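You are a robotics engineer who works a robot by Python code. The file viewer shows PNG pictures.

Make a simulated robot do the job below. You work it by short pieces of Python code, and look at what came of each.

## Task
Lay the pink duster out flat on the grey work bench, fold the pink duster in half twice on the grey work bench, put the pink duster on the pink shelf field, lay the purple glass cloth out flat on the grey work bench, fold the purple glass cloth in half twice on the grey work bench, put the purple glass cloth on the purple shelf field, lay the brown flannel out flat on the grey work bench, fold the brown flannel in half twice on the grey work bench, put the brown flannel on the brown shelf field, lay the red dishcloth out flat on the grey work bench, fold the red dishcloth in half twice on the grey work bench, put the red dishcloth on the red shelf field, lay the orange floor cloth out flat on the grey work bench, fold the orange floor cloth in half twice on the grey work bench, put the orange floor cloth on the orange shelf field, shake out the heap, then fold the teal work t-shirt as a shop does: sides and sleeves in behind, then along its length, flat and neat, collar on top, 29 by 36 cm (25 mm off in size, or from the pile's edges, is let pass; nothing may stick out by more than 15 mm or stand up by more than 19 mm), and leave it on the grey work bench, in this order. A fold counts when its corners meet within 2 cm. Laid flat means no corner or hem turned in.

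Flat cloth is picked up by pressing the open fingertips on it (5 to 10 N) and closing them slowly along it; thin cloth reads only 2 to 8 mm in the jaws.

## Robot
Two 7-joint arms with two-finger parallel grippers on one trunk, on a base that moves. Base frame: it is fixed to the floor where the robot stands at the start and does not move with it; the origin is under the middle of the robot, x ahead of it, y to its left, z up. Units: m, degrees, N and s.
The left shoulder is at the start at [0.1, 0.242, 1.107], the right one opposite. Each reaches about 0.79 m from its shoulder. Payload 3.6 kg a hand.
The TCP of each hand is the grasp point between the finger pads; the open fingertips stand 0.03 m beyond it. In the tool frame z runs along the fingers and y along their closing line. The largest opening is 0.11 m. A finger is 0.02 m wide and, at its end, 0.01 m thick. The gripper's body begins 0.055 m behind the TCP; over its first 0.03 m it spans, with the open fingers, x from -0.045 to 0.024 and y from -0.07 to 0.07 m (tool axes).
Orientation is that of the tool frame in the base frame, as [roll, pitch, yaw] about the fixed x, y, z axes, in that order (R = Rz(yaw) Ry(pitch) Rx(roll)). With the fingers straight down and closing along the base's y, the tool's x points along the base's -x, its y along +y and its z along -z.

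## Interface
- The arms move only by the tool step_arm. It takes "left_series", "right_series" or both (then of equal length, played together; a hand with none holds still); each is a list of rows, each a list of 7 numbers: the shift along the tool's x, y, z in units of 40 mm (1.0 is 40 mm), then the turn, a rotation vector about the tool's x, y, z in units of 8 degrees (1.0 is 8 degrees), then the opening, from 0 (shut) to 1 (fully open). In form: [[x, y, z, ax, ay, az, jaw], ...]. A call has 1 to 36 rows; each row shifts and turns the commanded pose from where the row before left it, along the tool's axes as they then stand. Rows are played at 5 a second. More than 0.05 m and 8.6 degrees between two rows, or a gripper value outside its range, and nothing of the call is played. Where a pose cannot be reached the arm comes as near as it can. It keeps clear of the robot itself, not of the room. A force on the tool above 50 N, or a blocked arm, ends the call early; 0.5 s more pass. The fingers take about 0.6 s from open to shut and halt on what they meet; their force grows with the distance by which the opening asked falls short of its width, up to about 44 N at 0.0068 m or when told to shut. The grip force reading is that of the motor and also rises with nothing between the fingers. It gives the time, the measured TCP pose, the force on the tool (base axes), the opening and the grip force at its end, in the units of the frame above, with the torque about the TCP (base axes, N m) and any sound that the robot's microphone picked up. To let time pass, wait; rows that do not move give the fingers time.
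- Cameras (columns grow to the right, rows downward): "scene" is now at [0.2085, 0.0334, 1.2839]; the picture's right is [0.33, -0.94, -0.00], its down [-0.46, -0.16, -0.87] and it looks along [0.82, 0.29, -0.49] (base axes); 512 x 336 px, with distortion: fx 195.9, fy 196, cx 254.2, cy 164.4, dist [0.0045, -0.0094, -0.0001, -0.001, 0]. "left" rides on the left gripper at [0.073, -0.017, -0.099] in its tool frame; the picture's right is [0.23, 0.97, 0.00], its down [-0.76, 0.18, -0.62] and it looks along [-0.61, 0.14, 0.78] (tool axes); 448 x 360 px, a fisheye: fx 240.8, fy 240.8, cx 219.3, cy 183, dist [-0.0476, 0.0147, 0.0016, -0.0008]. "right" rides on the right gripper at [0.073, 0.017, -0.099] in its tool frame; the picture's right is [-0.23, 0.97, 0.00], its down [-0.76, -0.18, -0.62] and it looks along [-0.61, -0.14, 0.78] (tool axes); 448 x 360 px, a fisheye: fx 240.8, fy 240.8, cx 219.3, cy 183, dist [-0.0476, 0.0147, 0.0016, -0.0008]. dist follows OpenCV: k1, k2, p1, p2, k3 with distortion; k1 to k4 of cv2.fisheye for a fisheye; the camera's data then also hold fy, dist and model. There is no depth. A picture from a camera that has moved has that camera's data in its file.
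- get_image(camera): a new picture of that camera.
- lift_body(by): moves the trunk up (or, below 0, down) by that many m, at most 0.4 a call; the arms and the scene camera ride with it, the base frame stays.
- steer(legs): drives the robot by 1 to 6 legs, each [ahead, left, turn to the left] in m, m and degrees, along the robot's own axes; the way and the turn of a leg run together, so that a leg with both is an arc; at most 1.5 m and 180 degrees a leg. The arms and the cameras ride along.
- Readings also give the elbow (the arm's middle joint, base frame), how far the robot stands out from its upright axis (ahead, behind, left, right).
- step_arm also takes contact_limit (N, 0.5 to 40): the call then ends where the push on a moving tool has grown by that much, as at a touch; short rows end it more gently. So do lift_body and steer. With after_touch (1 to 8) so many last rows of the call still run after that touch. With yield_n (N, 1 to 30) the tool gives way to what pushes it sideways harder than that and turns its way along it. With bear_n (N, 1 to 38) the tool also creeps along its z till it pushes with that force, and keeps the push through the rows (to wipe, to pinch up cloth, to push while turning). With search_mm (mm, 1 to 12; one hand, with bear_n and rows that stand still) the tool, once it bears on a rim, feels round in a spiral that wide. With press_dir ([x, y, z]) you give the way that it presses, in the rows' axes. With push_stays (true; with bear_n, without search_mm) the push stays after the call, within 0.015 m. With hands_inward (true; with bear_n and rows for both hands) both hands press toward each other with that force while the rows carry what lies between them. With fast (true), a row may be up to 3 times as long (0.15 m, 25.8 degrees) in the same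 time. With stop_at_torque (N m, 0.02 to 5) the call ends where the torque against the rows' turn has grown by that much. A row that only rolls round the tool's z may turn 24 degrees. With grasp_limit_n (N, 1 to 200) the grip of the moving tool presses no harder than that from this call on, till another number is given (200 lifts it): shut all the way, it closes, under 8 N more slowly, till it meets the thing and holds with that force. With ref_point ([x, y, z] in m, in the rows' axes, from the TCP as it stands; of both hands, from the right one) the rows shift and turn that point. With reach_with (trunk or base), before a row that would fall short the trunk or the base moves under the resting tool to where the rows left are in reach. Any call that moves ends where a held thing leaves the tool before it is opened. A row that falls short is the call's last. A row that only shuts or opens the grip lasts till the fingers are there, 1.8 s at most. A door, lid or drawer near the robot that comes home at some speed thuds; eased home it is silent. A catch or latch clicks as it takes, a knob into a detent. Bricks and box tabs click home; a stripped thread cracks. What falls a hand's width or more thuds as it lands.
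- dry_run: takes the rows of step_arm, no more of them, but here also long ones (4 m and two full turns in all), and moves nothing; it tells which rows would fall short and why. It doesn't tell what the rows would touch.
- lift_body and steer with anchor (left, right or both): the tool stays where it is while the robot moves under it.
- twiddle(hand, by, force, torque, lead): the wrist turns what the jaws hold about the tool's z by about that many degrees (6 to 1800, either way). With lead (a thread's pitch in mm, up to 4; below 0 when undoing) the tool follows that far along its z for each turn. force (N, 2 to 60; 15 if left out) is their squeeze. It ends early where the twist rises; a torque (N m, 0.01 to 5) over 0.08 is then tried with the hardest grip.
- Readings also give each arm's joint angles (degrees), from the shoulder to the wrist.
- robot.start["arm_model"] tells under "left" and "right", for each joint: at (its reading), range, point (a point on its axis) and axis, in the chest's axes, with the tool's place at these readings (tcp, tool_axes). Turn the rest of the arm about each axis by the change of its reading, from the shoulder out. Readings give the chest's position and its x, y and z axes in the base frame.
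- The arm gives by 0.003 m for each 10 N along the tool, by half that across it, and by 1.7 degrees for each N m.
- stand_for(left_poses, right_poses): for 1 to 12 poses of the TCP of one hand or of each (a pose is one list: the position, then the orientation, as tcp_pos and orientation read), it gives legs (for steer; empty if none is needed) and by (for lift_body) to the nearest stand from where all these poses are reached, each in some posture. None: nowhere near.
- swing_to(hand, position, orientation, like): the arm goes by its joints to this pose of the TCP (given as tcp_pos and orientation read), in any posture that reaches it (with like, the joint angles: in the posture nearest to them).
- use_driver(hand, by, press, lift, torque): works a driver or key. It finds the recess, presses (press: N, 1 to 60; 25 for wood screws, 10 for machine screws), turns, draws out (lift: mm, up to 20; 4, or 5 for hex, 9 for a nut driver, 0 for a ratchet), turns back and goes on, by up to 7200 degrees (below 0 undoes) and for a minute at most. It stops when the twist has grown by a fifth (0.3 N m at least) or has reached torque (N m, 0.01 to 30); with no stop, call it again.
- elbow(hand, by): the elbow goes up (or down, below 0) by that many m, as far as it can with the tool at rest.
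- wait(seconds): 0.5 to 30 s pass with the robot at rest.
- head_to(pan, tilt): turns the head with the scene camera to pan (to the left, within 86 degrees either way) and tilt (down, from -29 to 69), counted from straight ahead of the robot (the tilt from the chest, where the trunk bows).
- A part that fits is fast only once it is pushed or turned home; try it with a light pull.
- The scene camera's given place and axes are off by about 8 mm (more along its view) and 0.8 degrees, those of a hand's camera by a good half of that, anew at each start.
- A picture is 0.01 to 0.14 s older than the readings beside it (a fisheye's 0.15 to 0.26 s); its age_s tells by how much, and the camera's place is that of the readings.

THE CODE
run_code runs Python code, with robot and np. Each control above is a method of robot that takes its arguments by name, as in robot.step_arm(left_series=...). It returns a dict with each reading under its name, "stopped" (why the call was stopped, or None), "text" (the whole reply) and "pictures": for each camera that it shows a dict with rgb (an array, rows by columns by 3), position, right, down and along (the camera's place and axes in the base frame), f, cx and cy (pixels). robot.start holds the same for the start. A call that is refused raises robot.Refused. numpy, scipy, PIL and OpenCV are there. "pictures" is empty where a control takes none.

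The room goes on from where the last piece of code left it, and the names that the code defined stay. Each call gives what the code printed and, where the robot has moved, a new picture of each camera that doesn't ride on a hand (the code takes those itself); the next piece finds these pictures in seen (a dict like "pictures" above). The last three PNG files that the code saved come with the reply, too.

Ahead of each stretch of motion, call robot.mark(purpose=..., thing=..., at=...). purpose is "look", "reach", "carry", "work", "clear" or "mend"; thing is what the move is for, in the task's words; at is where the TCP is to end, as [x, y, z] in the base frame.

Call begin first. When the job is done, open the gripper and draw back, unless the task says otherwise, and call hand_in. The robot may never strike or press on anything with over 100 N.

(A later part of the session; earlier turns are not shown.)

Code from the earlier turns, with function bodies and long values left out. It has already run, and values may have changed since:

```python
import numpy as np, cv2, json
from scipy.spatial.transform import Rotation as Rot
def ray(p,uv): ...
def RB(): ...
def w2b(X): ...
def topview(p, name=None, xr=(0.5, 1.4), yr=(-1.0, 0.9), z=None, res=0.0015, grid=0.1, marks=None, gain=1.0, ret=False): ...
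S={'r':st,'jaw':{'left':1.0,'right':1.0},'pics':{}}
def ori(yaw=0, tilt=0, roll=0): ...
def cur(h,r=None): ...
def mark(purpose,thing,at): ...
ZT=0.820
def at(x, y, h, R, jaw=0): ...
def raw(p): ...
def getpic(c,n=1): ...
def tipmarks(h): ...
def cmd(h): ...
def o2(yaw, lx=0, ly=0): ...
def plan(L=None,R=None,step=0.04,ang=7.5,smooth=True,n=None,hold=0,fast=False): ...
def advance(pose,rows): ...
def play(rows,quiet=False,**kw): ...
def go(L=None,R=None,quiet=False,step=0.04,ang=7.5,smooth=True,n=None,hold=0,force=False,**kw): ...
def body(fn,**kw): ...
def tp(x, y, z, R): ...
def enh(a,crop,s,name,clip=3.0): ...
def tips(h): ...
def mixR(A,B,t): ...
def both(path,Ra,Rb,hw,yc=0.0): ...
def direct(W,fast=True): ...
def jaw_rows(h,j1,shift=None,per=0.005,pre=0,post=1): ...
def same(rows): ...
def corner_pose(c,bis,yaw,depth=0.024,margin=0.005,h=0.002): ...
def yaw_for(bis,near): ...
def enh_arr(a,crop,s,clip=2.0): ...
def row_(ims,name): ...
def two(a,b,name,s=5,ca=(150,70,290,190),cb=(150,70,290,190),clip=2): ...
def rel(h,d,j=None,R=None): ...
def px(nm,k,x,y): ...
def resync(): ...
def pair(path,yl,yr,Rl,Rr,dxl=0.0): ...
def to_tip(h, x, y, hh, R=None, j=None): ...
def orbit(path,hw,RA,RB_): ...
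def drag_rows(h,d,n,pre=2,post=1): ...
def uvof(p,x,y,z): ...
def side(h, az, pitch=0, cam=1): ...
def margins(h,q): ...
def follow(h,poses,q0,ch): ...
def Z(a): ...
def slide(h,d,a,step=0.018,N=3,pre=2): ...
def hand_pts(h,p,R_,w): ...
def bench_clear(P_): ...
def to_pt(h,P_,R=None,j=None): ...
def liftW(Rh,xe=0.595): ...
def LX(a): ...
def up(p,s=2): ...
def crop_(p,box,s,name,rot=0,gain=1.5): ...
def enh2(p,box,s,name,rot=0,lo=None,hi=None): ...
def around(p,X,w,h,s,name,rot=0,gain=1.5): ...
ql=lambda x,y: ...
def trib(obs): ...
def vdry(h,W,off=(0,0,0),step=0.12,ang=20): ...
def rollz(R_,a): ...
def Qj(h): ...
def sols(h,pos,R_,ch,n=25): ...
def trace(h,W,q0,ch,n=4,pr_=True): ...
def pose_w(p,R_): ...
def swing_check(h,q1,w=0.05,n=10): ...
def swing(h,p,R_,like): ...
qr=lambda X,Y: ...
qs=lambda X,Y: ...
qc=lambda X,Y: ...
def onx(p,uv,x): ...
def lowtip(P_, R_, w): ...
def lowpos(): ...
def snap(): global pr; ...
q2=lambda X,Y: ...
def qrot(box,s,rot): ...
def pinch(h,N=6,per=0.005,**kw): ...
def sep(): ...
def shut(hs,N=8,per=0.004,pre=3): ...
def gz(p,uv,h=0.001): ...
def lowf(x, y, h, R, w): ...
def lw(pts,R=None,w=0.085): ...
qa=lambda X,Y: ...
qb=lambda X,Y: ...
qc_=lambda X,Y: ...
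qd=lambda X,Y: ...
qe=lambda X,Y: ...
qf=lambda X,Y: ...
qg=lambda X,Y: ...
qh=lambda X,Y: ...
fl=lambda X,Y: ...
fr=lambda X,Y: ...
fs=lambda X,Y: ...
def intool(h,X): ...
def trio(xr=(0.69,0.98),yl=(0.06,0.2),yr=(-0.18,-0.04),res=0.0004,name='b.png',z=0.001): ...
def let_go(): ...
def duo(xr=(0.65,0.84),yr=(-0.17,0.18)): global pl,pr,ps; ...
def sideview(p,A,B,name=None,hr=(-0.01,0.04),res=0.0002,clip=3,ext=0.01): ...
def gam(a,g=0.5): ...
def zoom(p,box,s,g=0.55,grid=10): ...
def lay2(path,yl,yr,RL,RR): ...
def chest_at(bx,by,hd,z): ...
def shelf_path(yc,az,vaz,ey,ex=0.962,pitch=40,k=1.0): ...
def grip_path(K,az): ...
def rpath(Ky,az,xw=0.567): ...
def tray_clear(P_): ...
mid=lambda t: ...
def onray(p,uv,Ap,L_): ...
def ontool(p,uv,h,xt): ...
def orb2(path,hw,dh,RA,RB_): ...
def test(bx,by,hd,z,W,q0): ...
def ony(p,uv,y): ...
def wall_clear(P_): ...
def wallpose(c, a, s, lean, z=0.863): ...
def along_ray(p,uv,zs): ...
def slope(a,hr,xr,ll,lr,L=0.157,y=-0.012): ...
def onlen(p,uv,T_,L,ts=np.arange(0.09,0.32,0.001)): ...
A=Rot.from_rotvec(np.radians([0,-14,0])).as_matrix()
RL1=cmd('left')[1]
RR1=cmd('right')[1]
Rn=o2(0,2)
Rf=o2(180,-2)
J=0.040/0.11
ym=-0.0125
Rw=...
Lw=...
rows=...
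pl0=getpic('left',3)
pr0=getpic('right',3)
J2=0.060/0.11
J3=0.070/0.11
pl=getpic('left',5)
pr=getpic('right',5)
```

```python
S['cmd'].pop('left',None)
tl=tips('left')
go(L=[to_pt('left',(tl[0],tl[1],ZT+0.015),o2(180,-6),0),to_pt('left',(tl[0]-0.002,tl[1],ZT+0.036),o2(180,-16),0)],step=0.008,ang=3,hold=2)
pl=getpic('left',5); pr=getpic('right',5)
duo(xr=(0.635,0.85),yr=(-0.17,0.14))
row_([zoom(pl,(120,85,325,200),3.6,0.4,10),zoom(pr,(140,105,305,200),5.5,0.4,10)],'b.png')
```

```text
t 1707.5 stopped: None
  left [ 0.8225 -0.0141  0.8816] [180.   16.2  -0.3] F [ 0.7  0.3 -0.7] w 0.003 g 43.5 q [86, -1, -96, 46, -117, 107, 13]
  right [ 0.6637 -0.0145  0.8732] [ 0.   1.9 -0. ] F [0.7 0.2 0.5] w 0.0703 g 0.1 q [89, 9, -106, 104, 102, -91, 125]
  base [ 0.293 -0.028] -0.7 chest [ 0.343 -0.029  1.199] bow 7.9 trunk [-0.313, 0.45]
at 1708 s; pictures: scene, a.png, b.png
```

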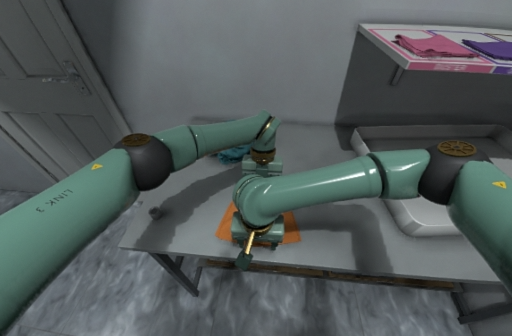

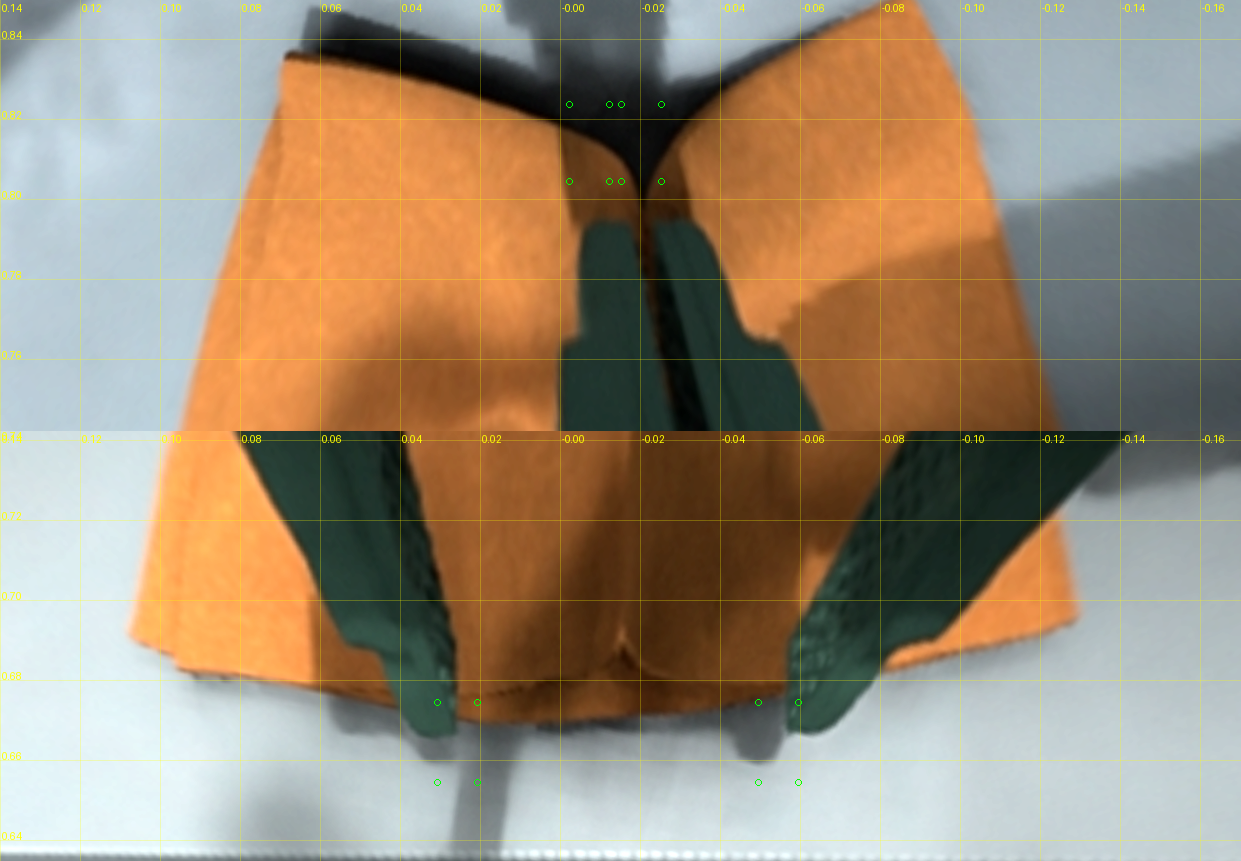

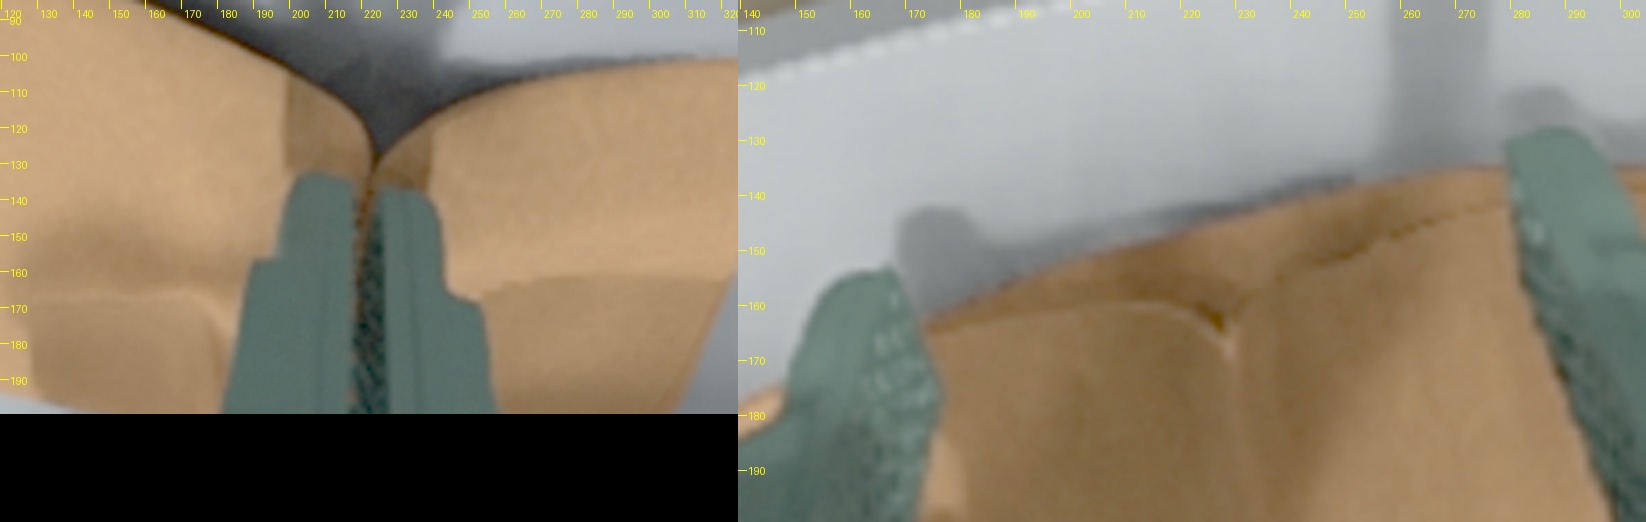

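```python
go(L=[to_pt('left',(tl[0]-0.005,tl[1],ZT+0.058),o2(180,-22),0)],R=[to_tip('right',0.672,-0.014,0.024,o2(0,6),0.074/0.11)],step=0.008,ang=3,hold=2)
pl=getpic('left',5); pr=getpic('right',6)
topview(pr,'a.png',xr=(0.65,0.76),yr=(-0.15,0.13),res=0.0002,grid=0.01,gain=1.8,z=ZT+0.002,marks=tipmarks('right'))
zoom(pr,(110,95,345,215),5.5,0.4,10).save('b.png')
```

```text
t 1709.0 stopped: None
  left [ 0.8221 -0.0172  0.9052] [180.   22.1  -0.4] F [-0.7  0.1 -0.9] w 0.003 g 44.4 q [88, -6, -99, 36, -114, 116, 3]
  right [ 0.6685 -0.0137  0.8768] [-0.1  5.5  0.4] F [ 0.4 -0.2 -0.3] w 0.074 g 0.1 q [89, 9, -106, 106, 98, -91, 128]
  base [ 0.293 -0.028] -0.7 chest [ 0.344 -0.029  1.199] bow 7.9 trunk [-0.313, 0.45]
at 1709 s; pictures: scene, a.png, b.png
```

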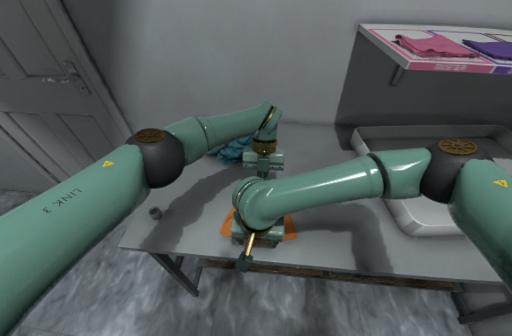

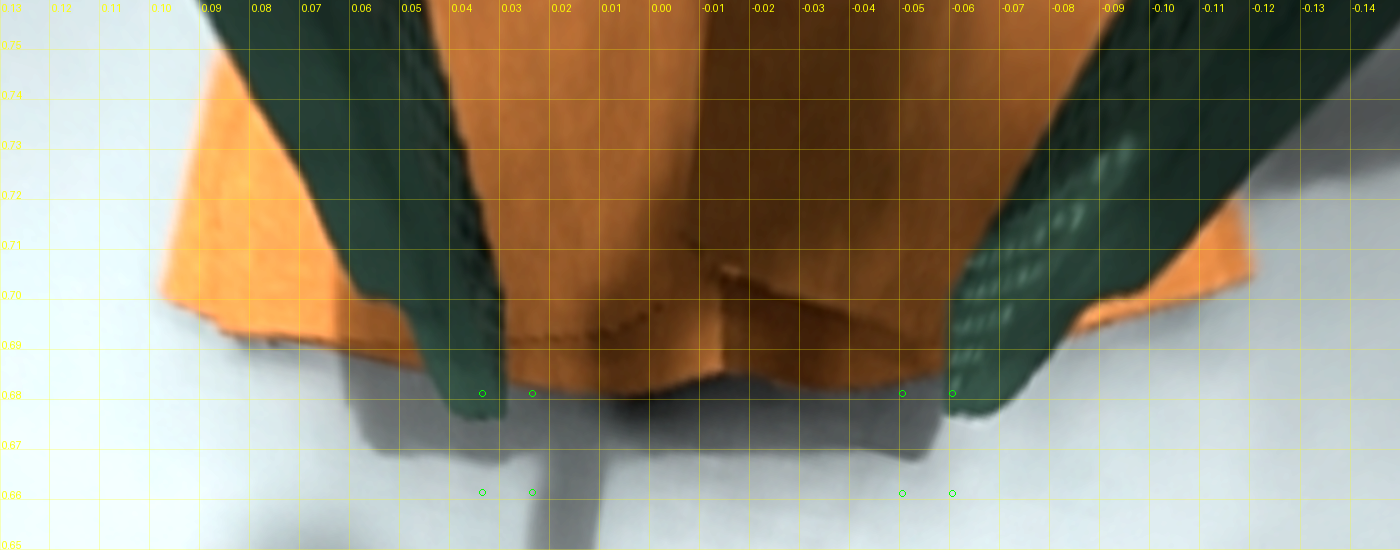

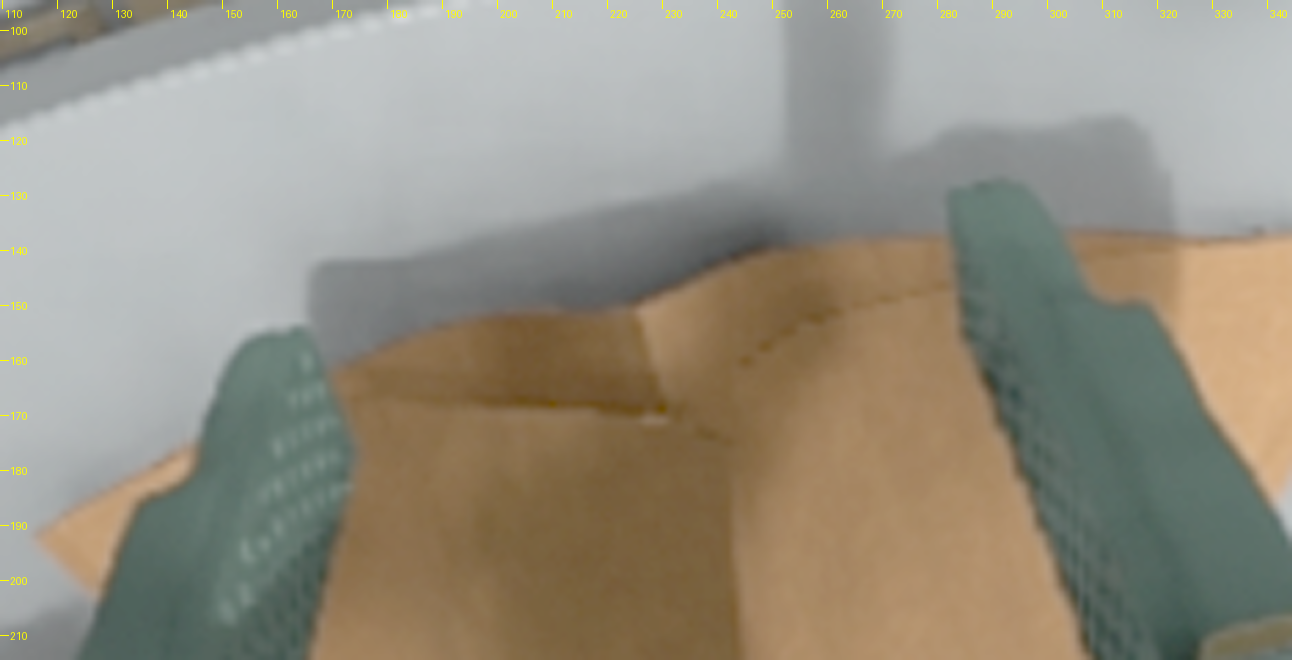

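```python
Rn=o2(0,7); J3=0.054/0.11
mark('work','orange floor cloth',at(0.692,-0.014,0.003,Rn,J3))
go(R=[to_tip('right',0.686,-0.013,0.02,Rn,0.064/0.11),to_tip('right',0.692,-0.013,0.011,Rn,J3),to_tip('right',0.692,-0.013,0.0035,Rn,J3)],step=0.007,hold=1,quiet=True)
pr0=getpic('right',4)
r=shut(['right'],N=7,per=0.0035,pre=4)
pr=getpic('right',6)
topview(pr,'a.png',xr=(0.65,0.76),yr=(-0.15,0.13),res=0.0002,grid=0.01,gain=1.8,z=ZT+0.002,marks=tipmarks('right'))
row_([zoom(pr0,(150,110,300,215),5.5,0.4,10),zoom(pr,(150,110,300,215),5.5,0.4,10)],'b.png')
```

```text
t 1721.7 stopped: None
  left [ 0.822  -0.0171  0.9056] [180.   22.1  -0.4] F [ 1.   0.2 -0.7] w 0.003 g 43.8 q [88, -6, -99, 36, -114, 116, 3]
  right [ 0.6894 -0.0129  0.8511] [0.1 6.9 0.3] F [-0.9 -1.1  6.9] w 0.0038 g 44.0 q [86, 8, -107, 101, 94, -89, 124]
  base [ 0.293 -0.028] -0.7 chest [ 0.343 -0.029  1.199] bow 7.9 trunk [-0.313, 0.45]
at 1722 s; pictures: scene, a.png, b.png
```

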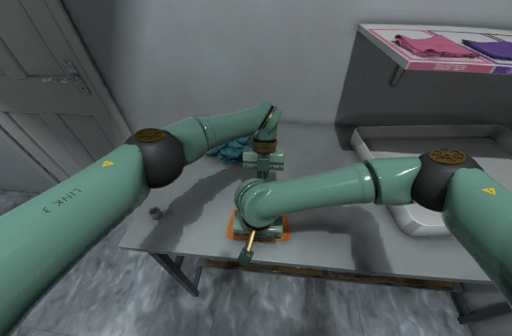

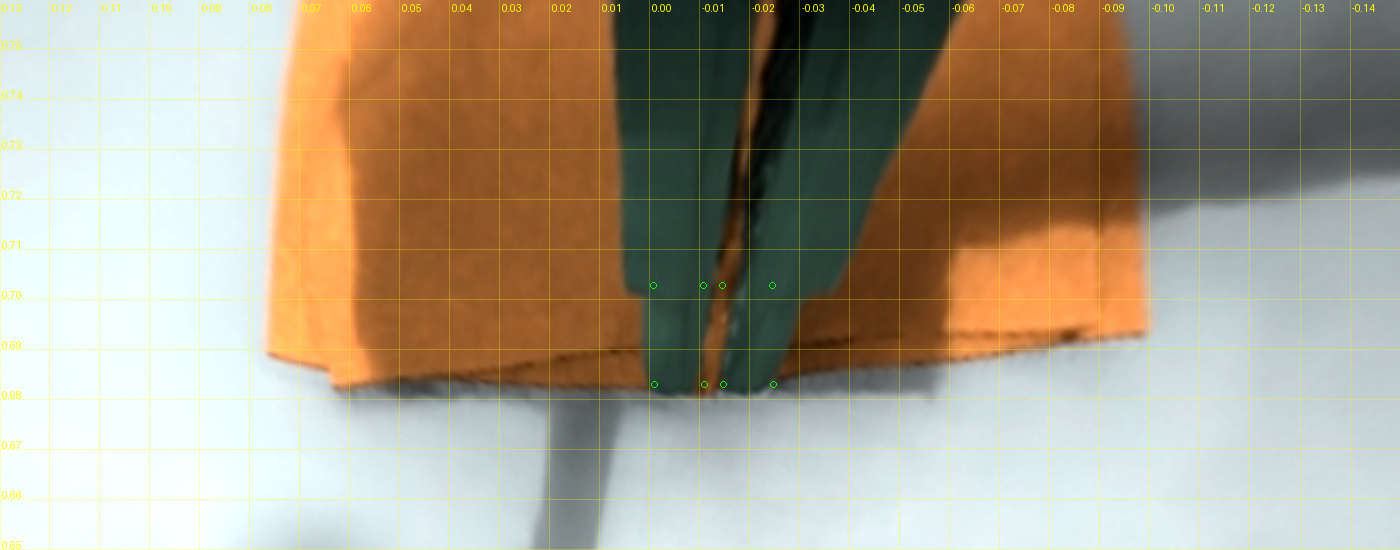

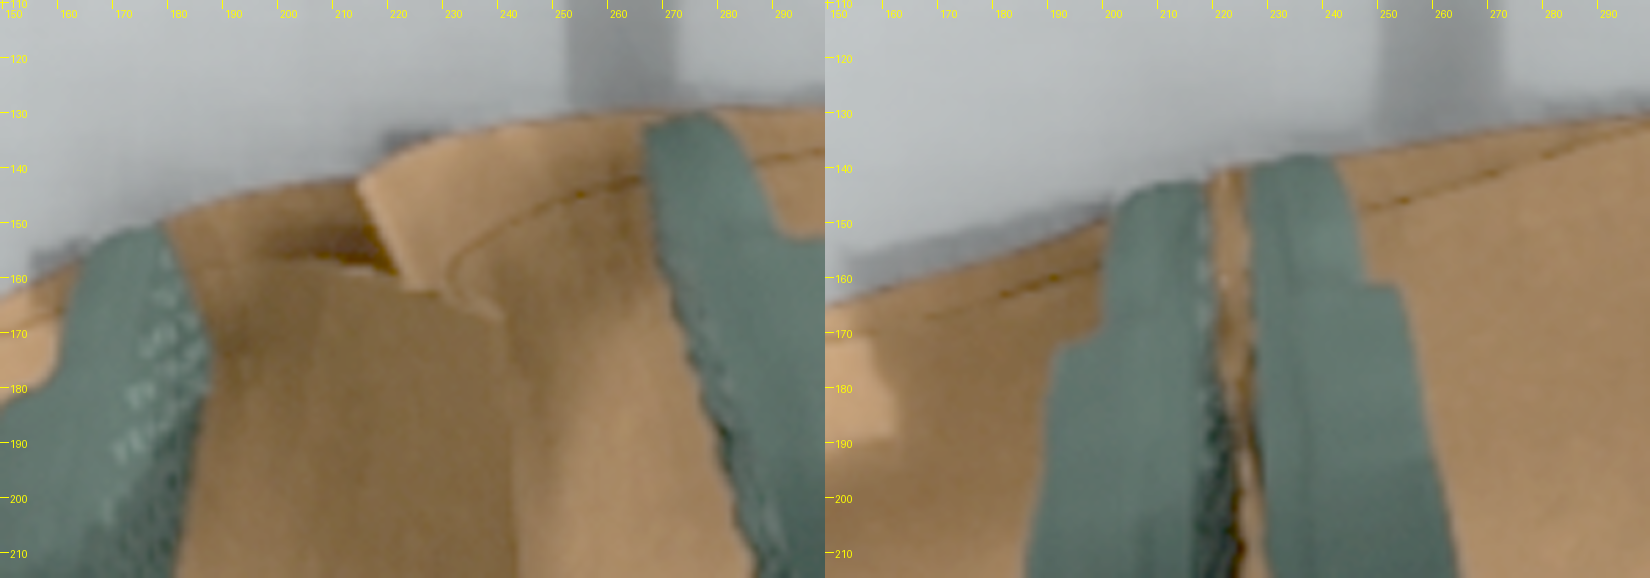

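```python
S['cmd'].pop('right',None)
mark('work','orange floor cloth',(0.815,-0.015,ZT+0.11))
go(L=[to_pt('left',(0.812,-0.016,ZT+0.068),o2(180,-15),0),to_pt('left',(0.816,-0.015,ZT+0.083),o2(180,-7),0)],R=[to_pt('right',(0.684,-0.013,ZT+0.035),o2(0,4),0),to_pt('right',(0.679,-0.014,ZT+0.078),o2(0,1),0)],step=0.012,hold=3)
print(S['r']['left_mean force'],S['r']['right_mean force'])
pl=getpic('left',5); pr=getpic('right',5); ps=getpic('scene',2)
zoom(pl,(130,60,320,220),5.5,0.45,10).save('a.png'); zoom(pr,(140,80,320,220),6,0.45,10).save('b.png')
```

```text
t 1723.8 stopped: None
  left [ 0.8201 -0.0141  0.9341] [-179.6    7.3   -0.3] F [0.5 0.4 0.4] w 0.003 g 43.8 q [91, 7, -94, 65, -121, 105, 26]
  right [ 0.6791 -0.0154  0.9272] [-0.2  0.9 -0.1] F [-0.  -0.6  0.7] w 0.0038 g 44.0 q [96, 10, -103, 105, 112, -93, 124]
  base [ 0.293 -0.028] -0.7 chest [ 0.343 -0.029  1.199] bow 7.9 trunk [-0.313, 0.45]
[-0.07, -0.29, -0.07] [0.15, -0.23, 0.21]
at 1724 s; pictures: scene, a.png, b.png
```

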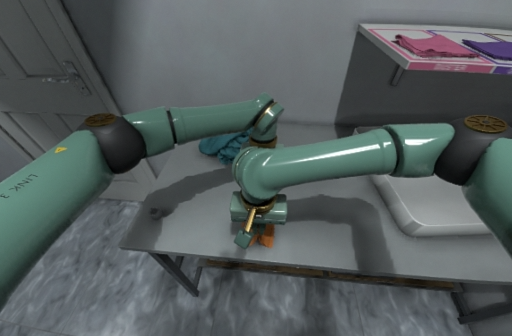

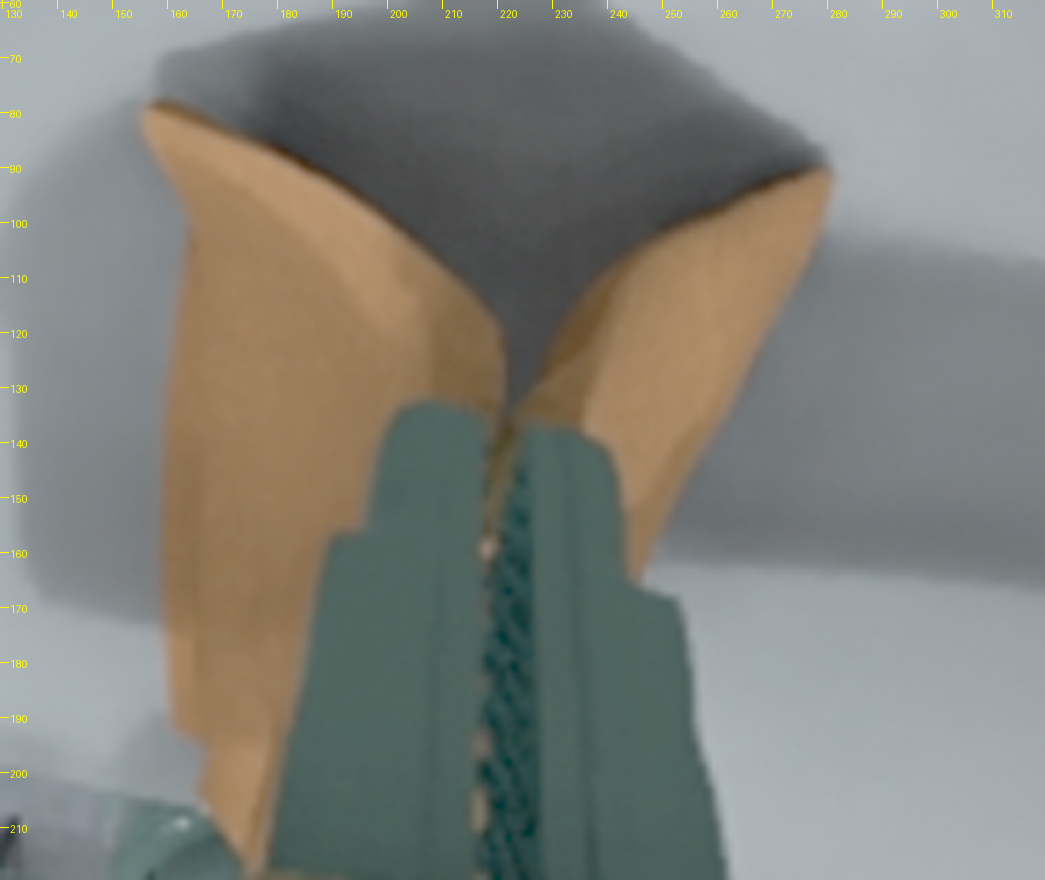

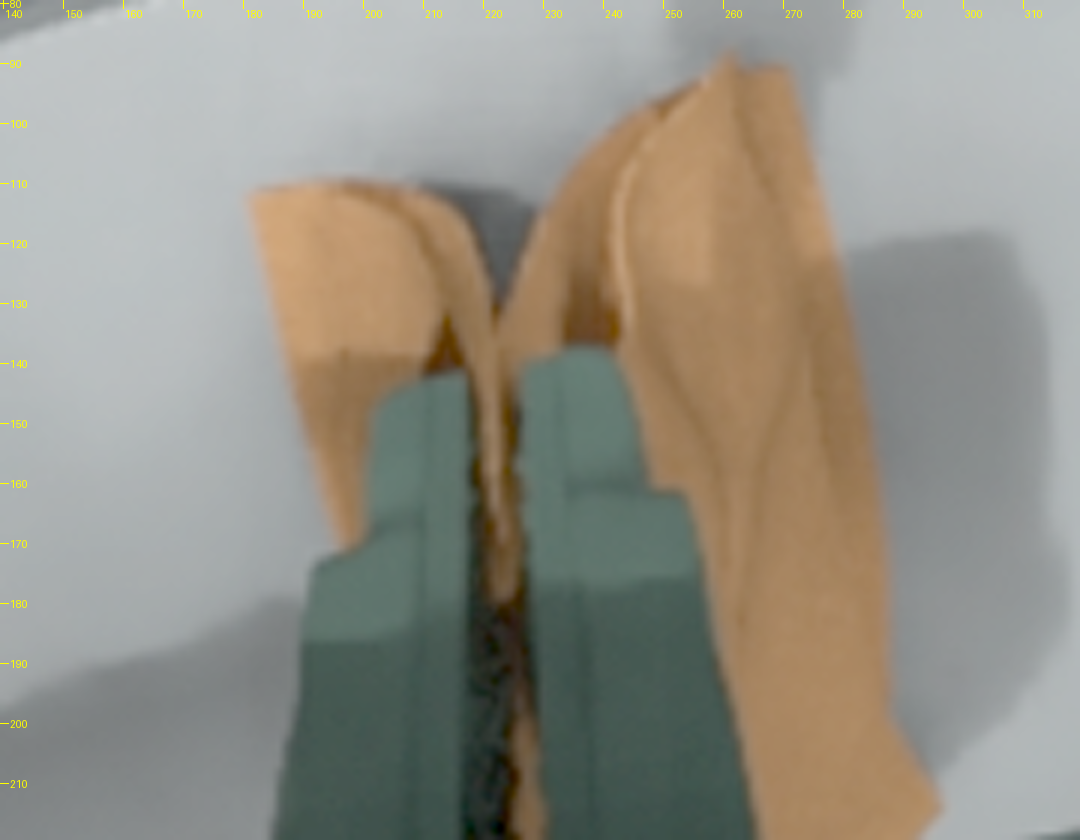

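```python
go(L=[rel('left',(0,0,0.006))],R=[rel('right',(0,0,0.007))],step=0.004,quiet=True)
play({'right':[[0,0,0,0,0,0,j] for j in(0.06,0.1,0.13,0.13,0.13)]},quiet=True)
pr0=getpic('right',4)
zoom(pr0,(150,80,310,220),6,0.45,10).save('a.png')
```

```text
at 1727 s; pictures: scene, a.png
```

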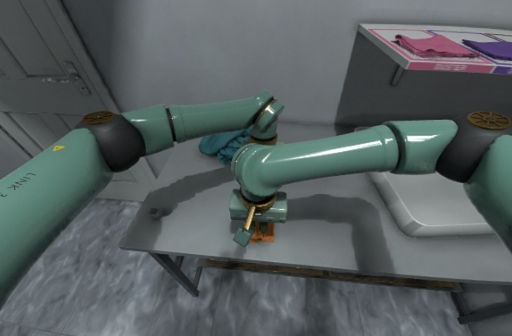

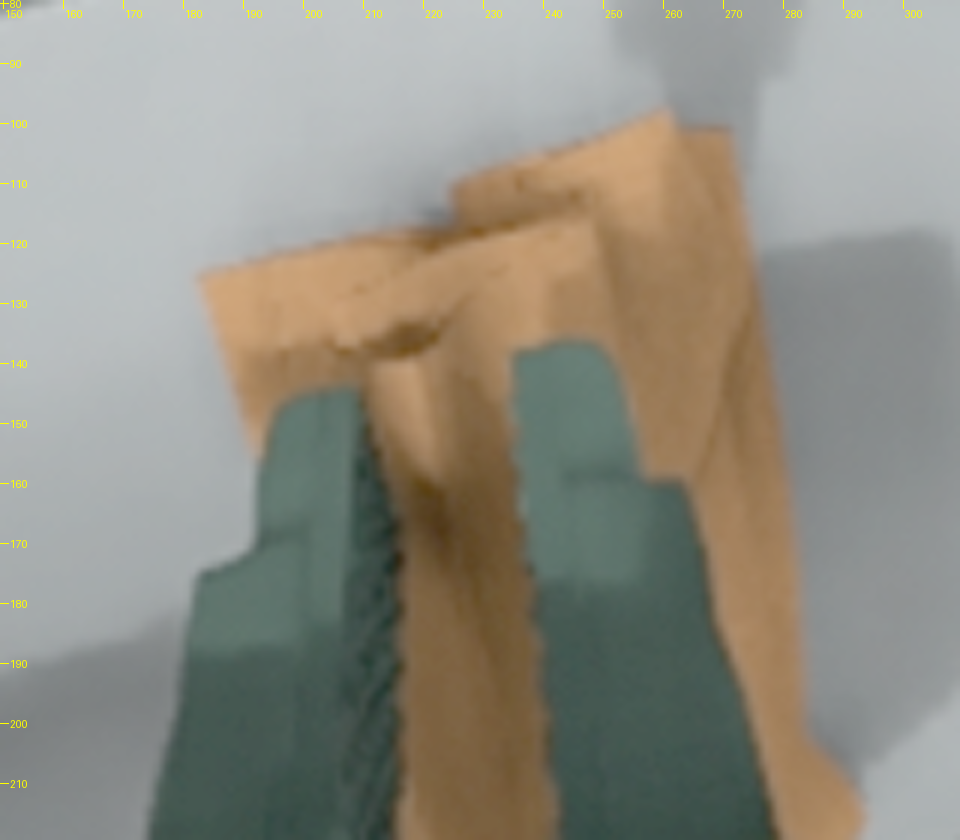

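```python
pl=getpic('left',5); pr=getpic('right',10); ps=getpic('scene',6)
zoom(pl,(130,60,320,220),5.5,0.45,10).save('a.png'); zoom(pr,(175,90,285,200),10,0.5,10).save('b.png'); zoom(ps,(235,205,290,250),18,0.55,10).save('c.png')
for uv in[(211,139),(220,137),(222,160),(248,117),(225,111)]:
    print(uv,[np.round(gz(pr,uv,h)[0],3) for h in(0.0,0.02,0.04,0.06,0.08)])
print(tips('left'),tips('right'))
```

```text
(211, 139) [array([ 0.709, -0.033,  0.82 ]), array([ 0.698, -0.03 ,  0.84 ]), array([ 0.688, -0.026,  0.86 ]), array([ 0.677, -0.023,  0.88 ]), array([ 0.667, -0.02 ,  0.9  ])]
(220, 137) [array([ 0.709, -0.024,  0.82 ]), array([ 0.698, -0.021,  0.84 ]), array([ 0.688, -0.019,  0.86 ]), array([ 0.677, -0.017,  0.88 ]), array([ 0.667, -0.014,  0.9  ])]
(222, 160) [array([ 0.736, -0.028,  0.82 ]), array([ 0.723, -0.025,  0.84 ]), array([ 0.71 , -0.022,  0.86 ]), array([ 0.696, -0.02 ,  0.88 ]), array([ 0.683, -0.017,  0.9  ])]
(248, 117) [array([0.693, 0.007, 0.82 ]), array([0.684, 0.006, 0.84 ]), array([0.675, 0.006, 0.86 ]), array([0.666, 0.005, 0.88 ]), array([0.657, 0.005, 0.9  ])]
(225, 111) [array([ 0.682, -0.013,  0.82 ]), array([ 0.674, -0.012,  0.84 ]), array([ 0.666, -0.01 ,  0.86 ]), array([ 0.658, -0.009,  0.88 ]), array([ 0.65 , -0.008,  0.9  ])]
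[ 0.81715571 -0.01560885  0.90994357] [ 0.67839143 -0.01419242  0.90260292]
at 1727 s; pictures: a.png, b.png, c.png
```

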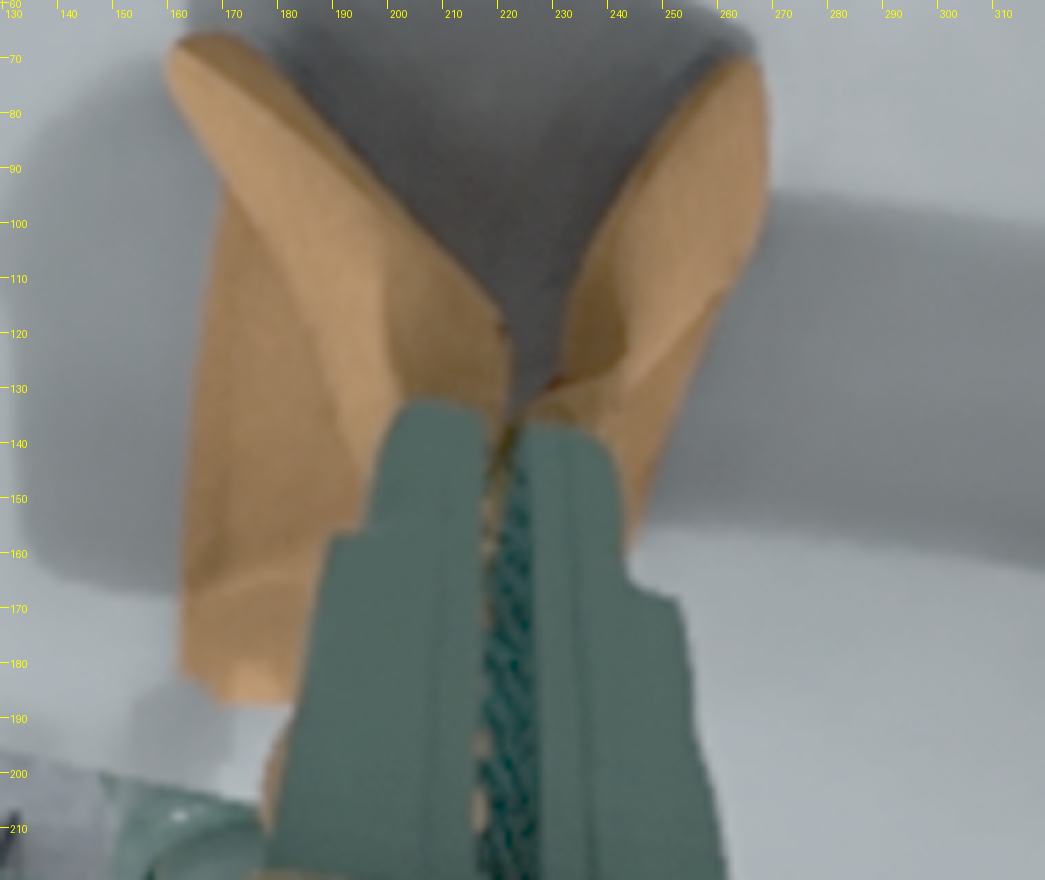

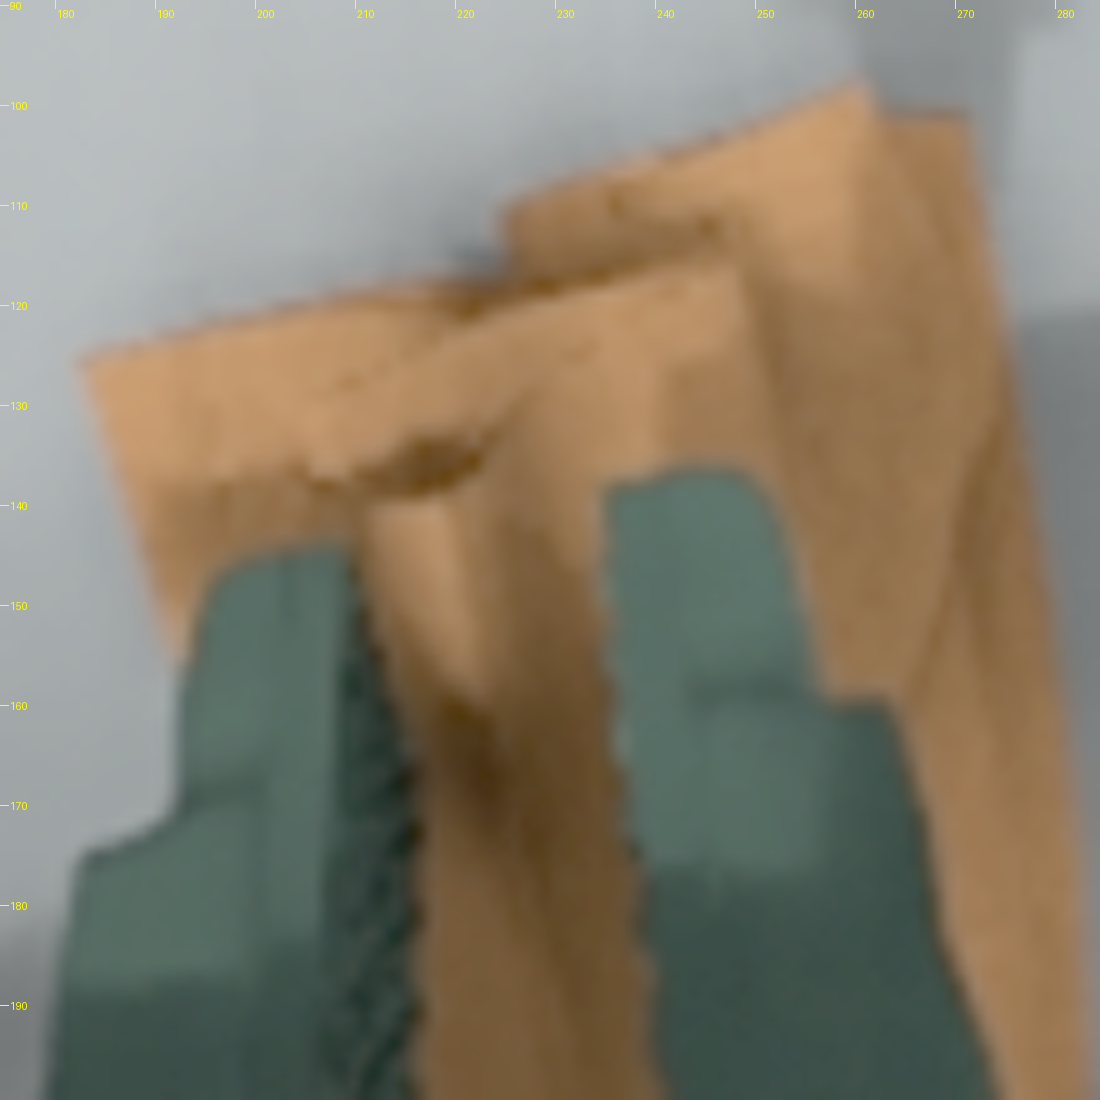

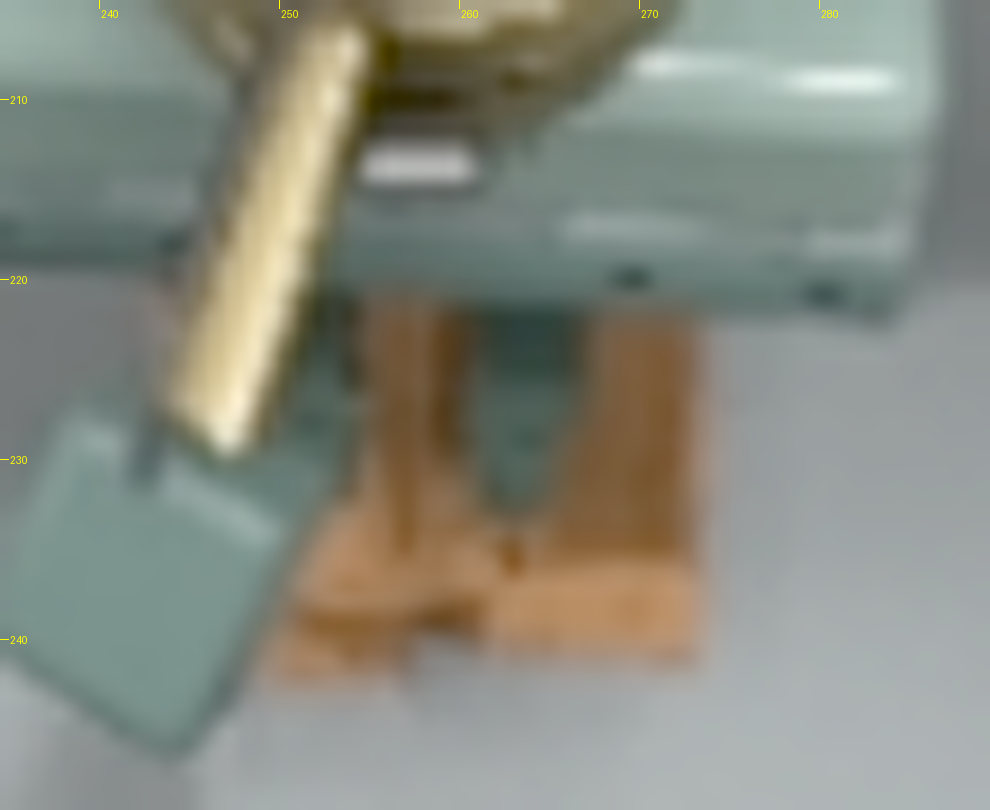

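```python
mark('mend','orange floor cloth',tp(0.735,-0.015,ZT+0.125,o2(0,42)))
W=dict(L=[to_pt('left',(0.825,-0.015,ZT+0.135),o2(180,6),0),to_pt('left',(0.835,-0.015,ZT+0.19),o2(180,24),0),to_pt('left',(0.845,-0.015,ZT+0.228),o2(180,40),0)],
       R=[to_pt('right',(0.676,-0.015,ZT+0.125),o2(0,10),0.38),to_pt('right',(0.688,-0.015,ZT+0.14),o2(0,22),0.4),to_pt('right',(0.705,-0.015,ZT+0.143),o2(0,34),0.4)])
r=go(**W,step=0.015,ang=4,hold=5)
pl=getpic('left',4); pr=getpic('right',5); ps=getpic('scene',3)
zoom(pl,(130,40,320,220),5,0.45,20).save('a.png'); zoom(pr,(140,60,320,220),6,0.45,10).save('b.png'); zoom(ps,(215,140,305,225),10,0.5,10).save('c.png')
```

```text
t 1730.0 stopped: None
  left [ 0.826  -0.0154  1.0709] [-179.9  -39.6    0. ] F [0.8 0.3 0. ] w 0.003 g 43.8 q [109, 16, -98, 106, -152, 100, 63]
  right [ 0.6897 -0.0159  0.9906] [ 0.  33.5  0.2] F [ 0.5  0.6 -0.3] w 0.0434 g 0.1 q [110, 4, -109, 122, 92, -102, 154]
  base [ 0.293 -0.028] -0.7 chest [ 0.344 -0.029  1.199] bow 7.9 trunk [-0.313, 0.45]
at 1730 s; pictures: scene, a.png, b.png, c.png
```

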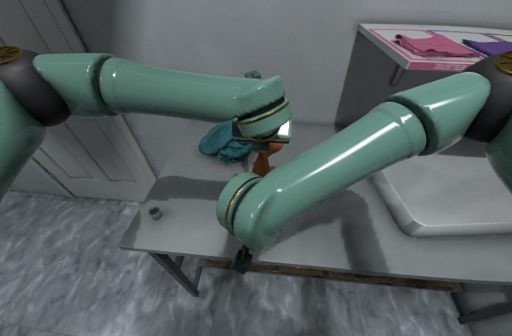

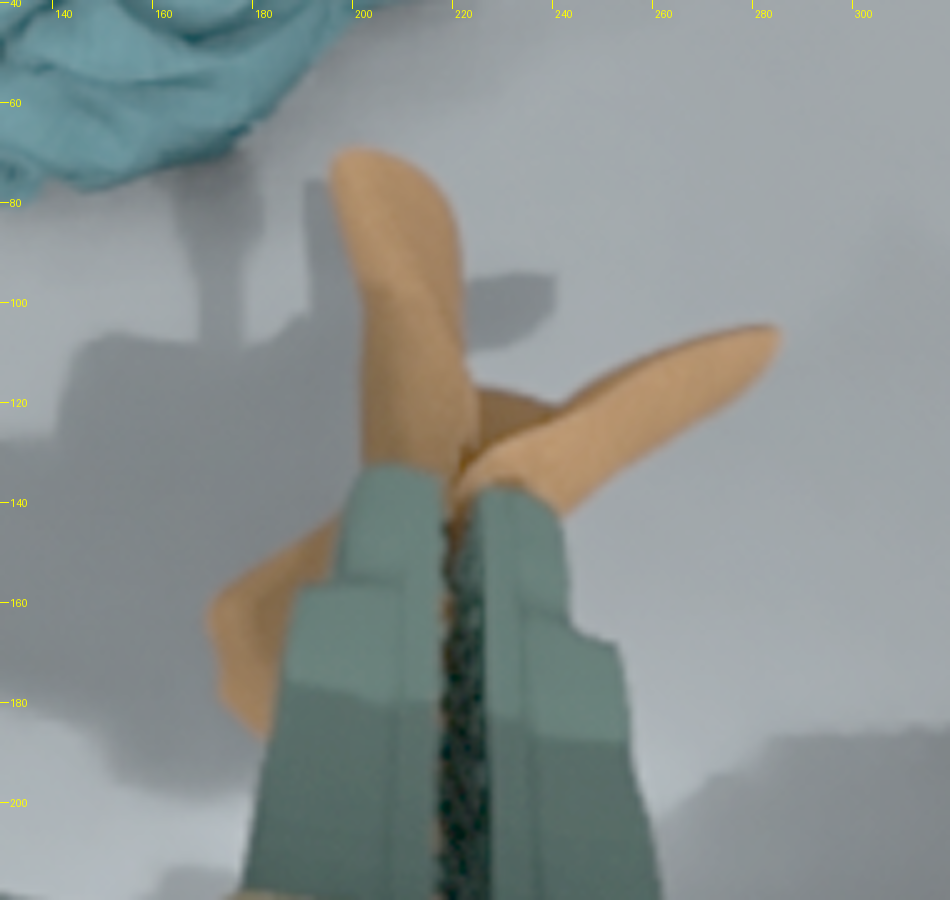

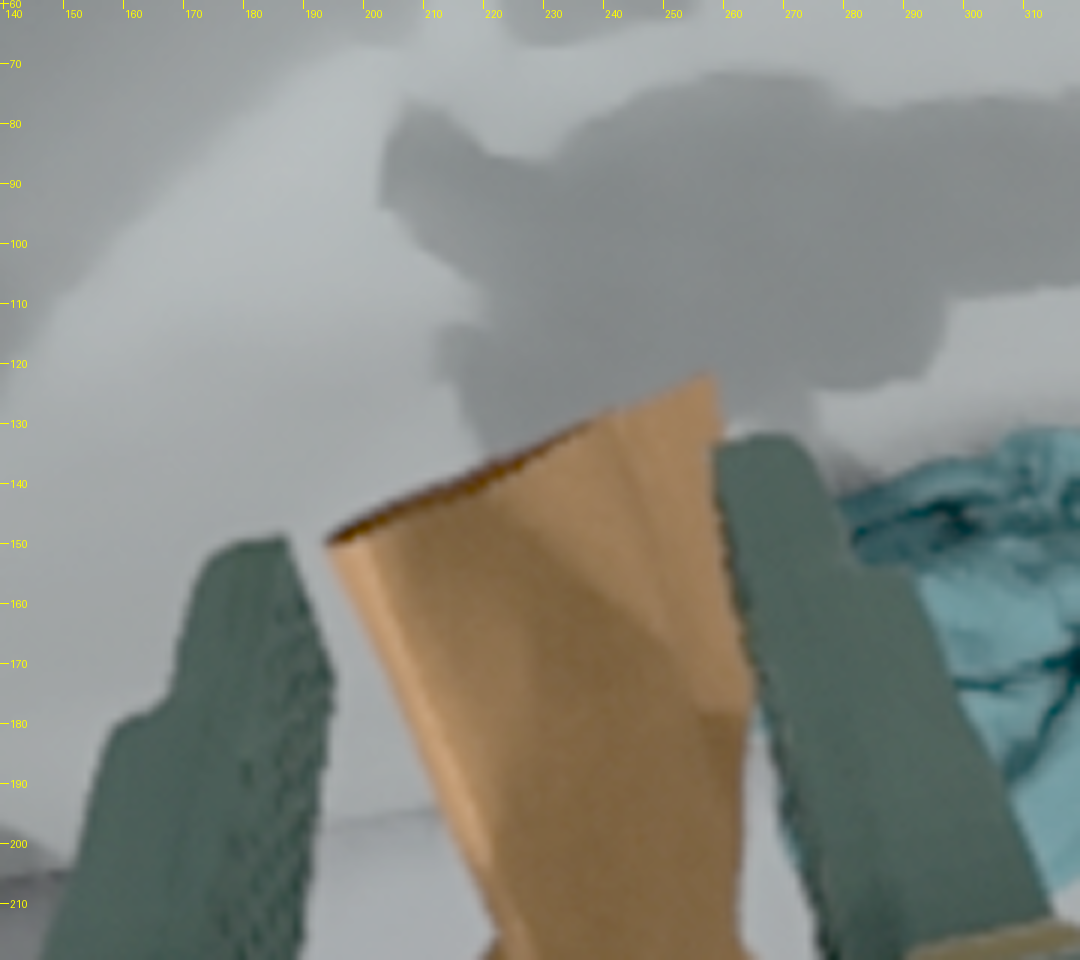

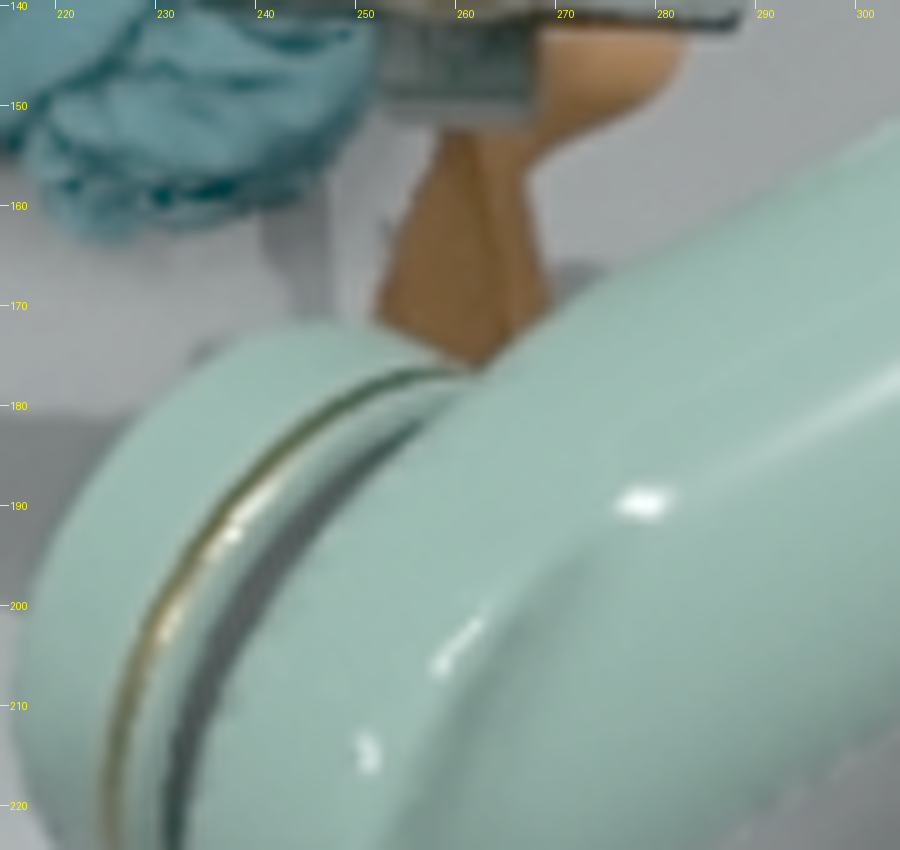

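```python
pL,RL_=cur('left'); Ap=tips('left')-0.036*RL_[:,2]; print(Ap)
c0=w2b(pr['position']); print(c0)
d_=RB().T@ray(pr,(194,150))[0]
for t in np.arange(0.14,0.26,0.01):
    X=c0+t*d_; print(round(t,2),X.round(3),round(np.linalg.norm(X-Ap),3),np.round(uvof(ps,*X)),np.round(uvof(pl,*X)))
for uv in[(258,122),(240,128),(264,176),(222,212)]:
    print(uv,trib([(pr,uv),(pl,(171,160))]),trib([(pr,uv),(pl,(182,188))]))
print(trib([(pr,(222,212)),(ps,(265,165))]),trib([(pr,(207,178)),(ps,(269,171))]))
```

```text
[ 0.82215402 -0.01541383  1.07552308]
[ 5.70071887e-01 -4.30093811e-04  1.02870728e+00]
0.14 [ 0.691 -0.031  0.965] 0.172 [266. 211.] [197. 310.]
0.15 [ 0.7   -0.033  0.961] 0.169 [267. 209.] [200. 301.]
0.16 [ 0.708 -0.035  0.956] 0.166 [268. 207.] [203. 293.]
0.17 [ 0.717 -0.037  0.952] 0.164 [269. 205.] [206. 284.]
0.18 [ 0.726 -0.039  0.947] 0.162 [270. 203.] [209. 276.]
0.19 [ 0.734 -0.041  0.943] 0.161 [271. 201.] [211. 267.]
0.2 [ 0.743 -0.043  0.938] 0.161 [272. 199.] [214. 259.]
0.21 [ 0.752 -0.046  0.933] 0.161 [272. 198.] [217. 251.]
0.22 [ 0.76  -0.048  0.929] 0.162 [273. 196.] [220. 243.]
0.23 [ 0.769 -0.05   0.924] 0.164 [274. 194.] [222. 235.]
0.24 [ 0.778 -0.052  0.92 ] 0.166 [274. 193.] [225. 227.]
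0.25 [ 0.786 -0.054  0.915] 0.169 [275. 191.] [227. 219.]
(258, 122) (array([0.8469, 0.0233, 0.8607]), array([1.7, 1.7])) (array([0.8119, 0.0109, 0.8821]), array([6.3, 5.7]))
(240, 128) (array([0.8452, 0.0103, 0.8673]), array([11.1, 10.9])) (array([ 8.124e-01, -1.000e-04,  8.852e-01]), array([3.2, 2.9]))
(264, 176) (array([0.8401, 0.0165, 0.9391]), array([2.7, 3.1])) (array([0.8135, 0.0075, 0.9478]), array([4.1, 4.4]))
(222, 212) (array([ 0.8315, -0.0117,  0.9782]), array([26.1, 32.8])) (array([ 0.8112, -0.0171,  0.9796]), array([19.7, 23.2]))
(array([ 0.8208, -0.0306,  0.9788]), array([7.9, 3.2])) (array([ 0.8421, -0.0448,  0.9312]), array([8.7, 3.6]))
at 1730 s; pictures: none, as the robot has not moved
```

```python
A6=np.array([0.765,-0.049,0.926]); Rg=ori(42,54); rd=(Ap-A6)/np.linalg.norm(Ap-A6); pr1=pr
G=A6+0.008*rd
go(R=[to_pt('right',(0.715,-0.05,0.958),ori(22,42),0.4),to_pt('right',G-0.035*Rg[:,2],Rg,0.38)],step=0.018,ang=6,hold=2)
pl=getpic('left',3); pr=getpic('right',5); ps=getpic('scene',3)
zoom(pr,(150,70,300,220),7,0.45,10).save('b.png'); zoom(ps,(225,140,315,225),10,0.5,10).save('c.png')
```

```text
t 1732.4 stopped: None
  left [ 0.826  -0.0153  1.0709] [-179.9  -39.6    0. ] F [ 0.1  0.6 -0.7] w 0.003 g 43.9 q [109, 16, -98, 106, -152, 100, 63]
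  right [ 0.7276 -0.0824  0.9693] [42.6 53.6 -0.6] F [ 0.1 -0.6 -0.3] w 0.0424 g 0.0 q [100, 40, -119, 134, 28, -58, 102]
  base [ 0.293 -0.028] -0.7 chest [ 0.343 -0.03   1.199] bow 7.9 trunk [-0.313, 0.45]
at 1732 s; pictures: scene, b.png, c.png
```

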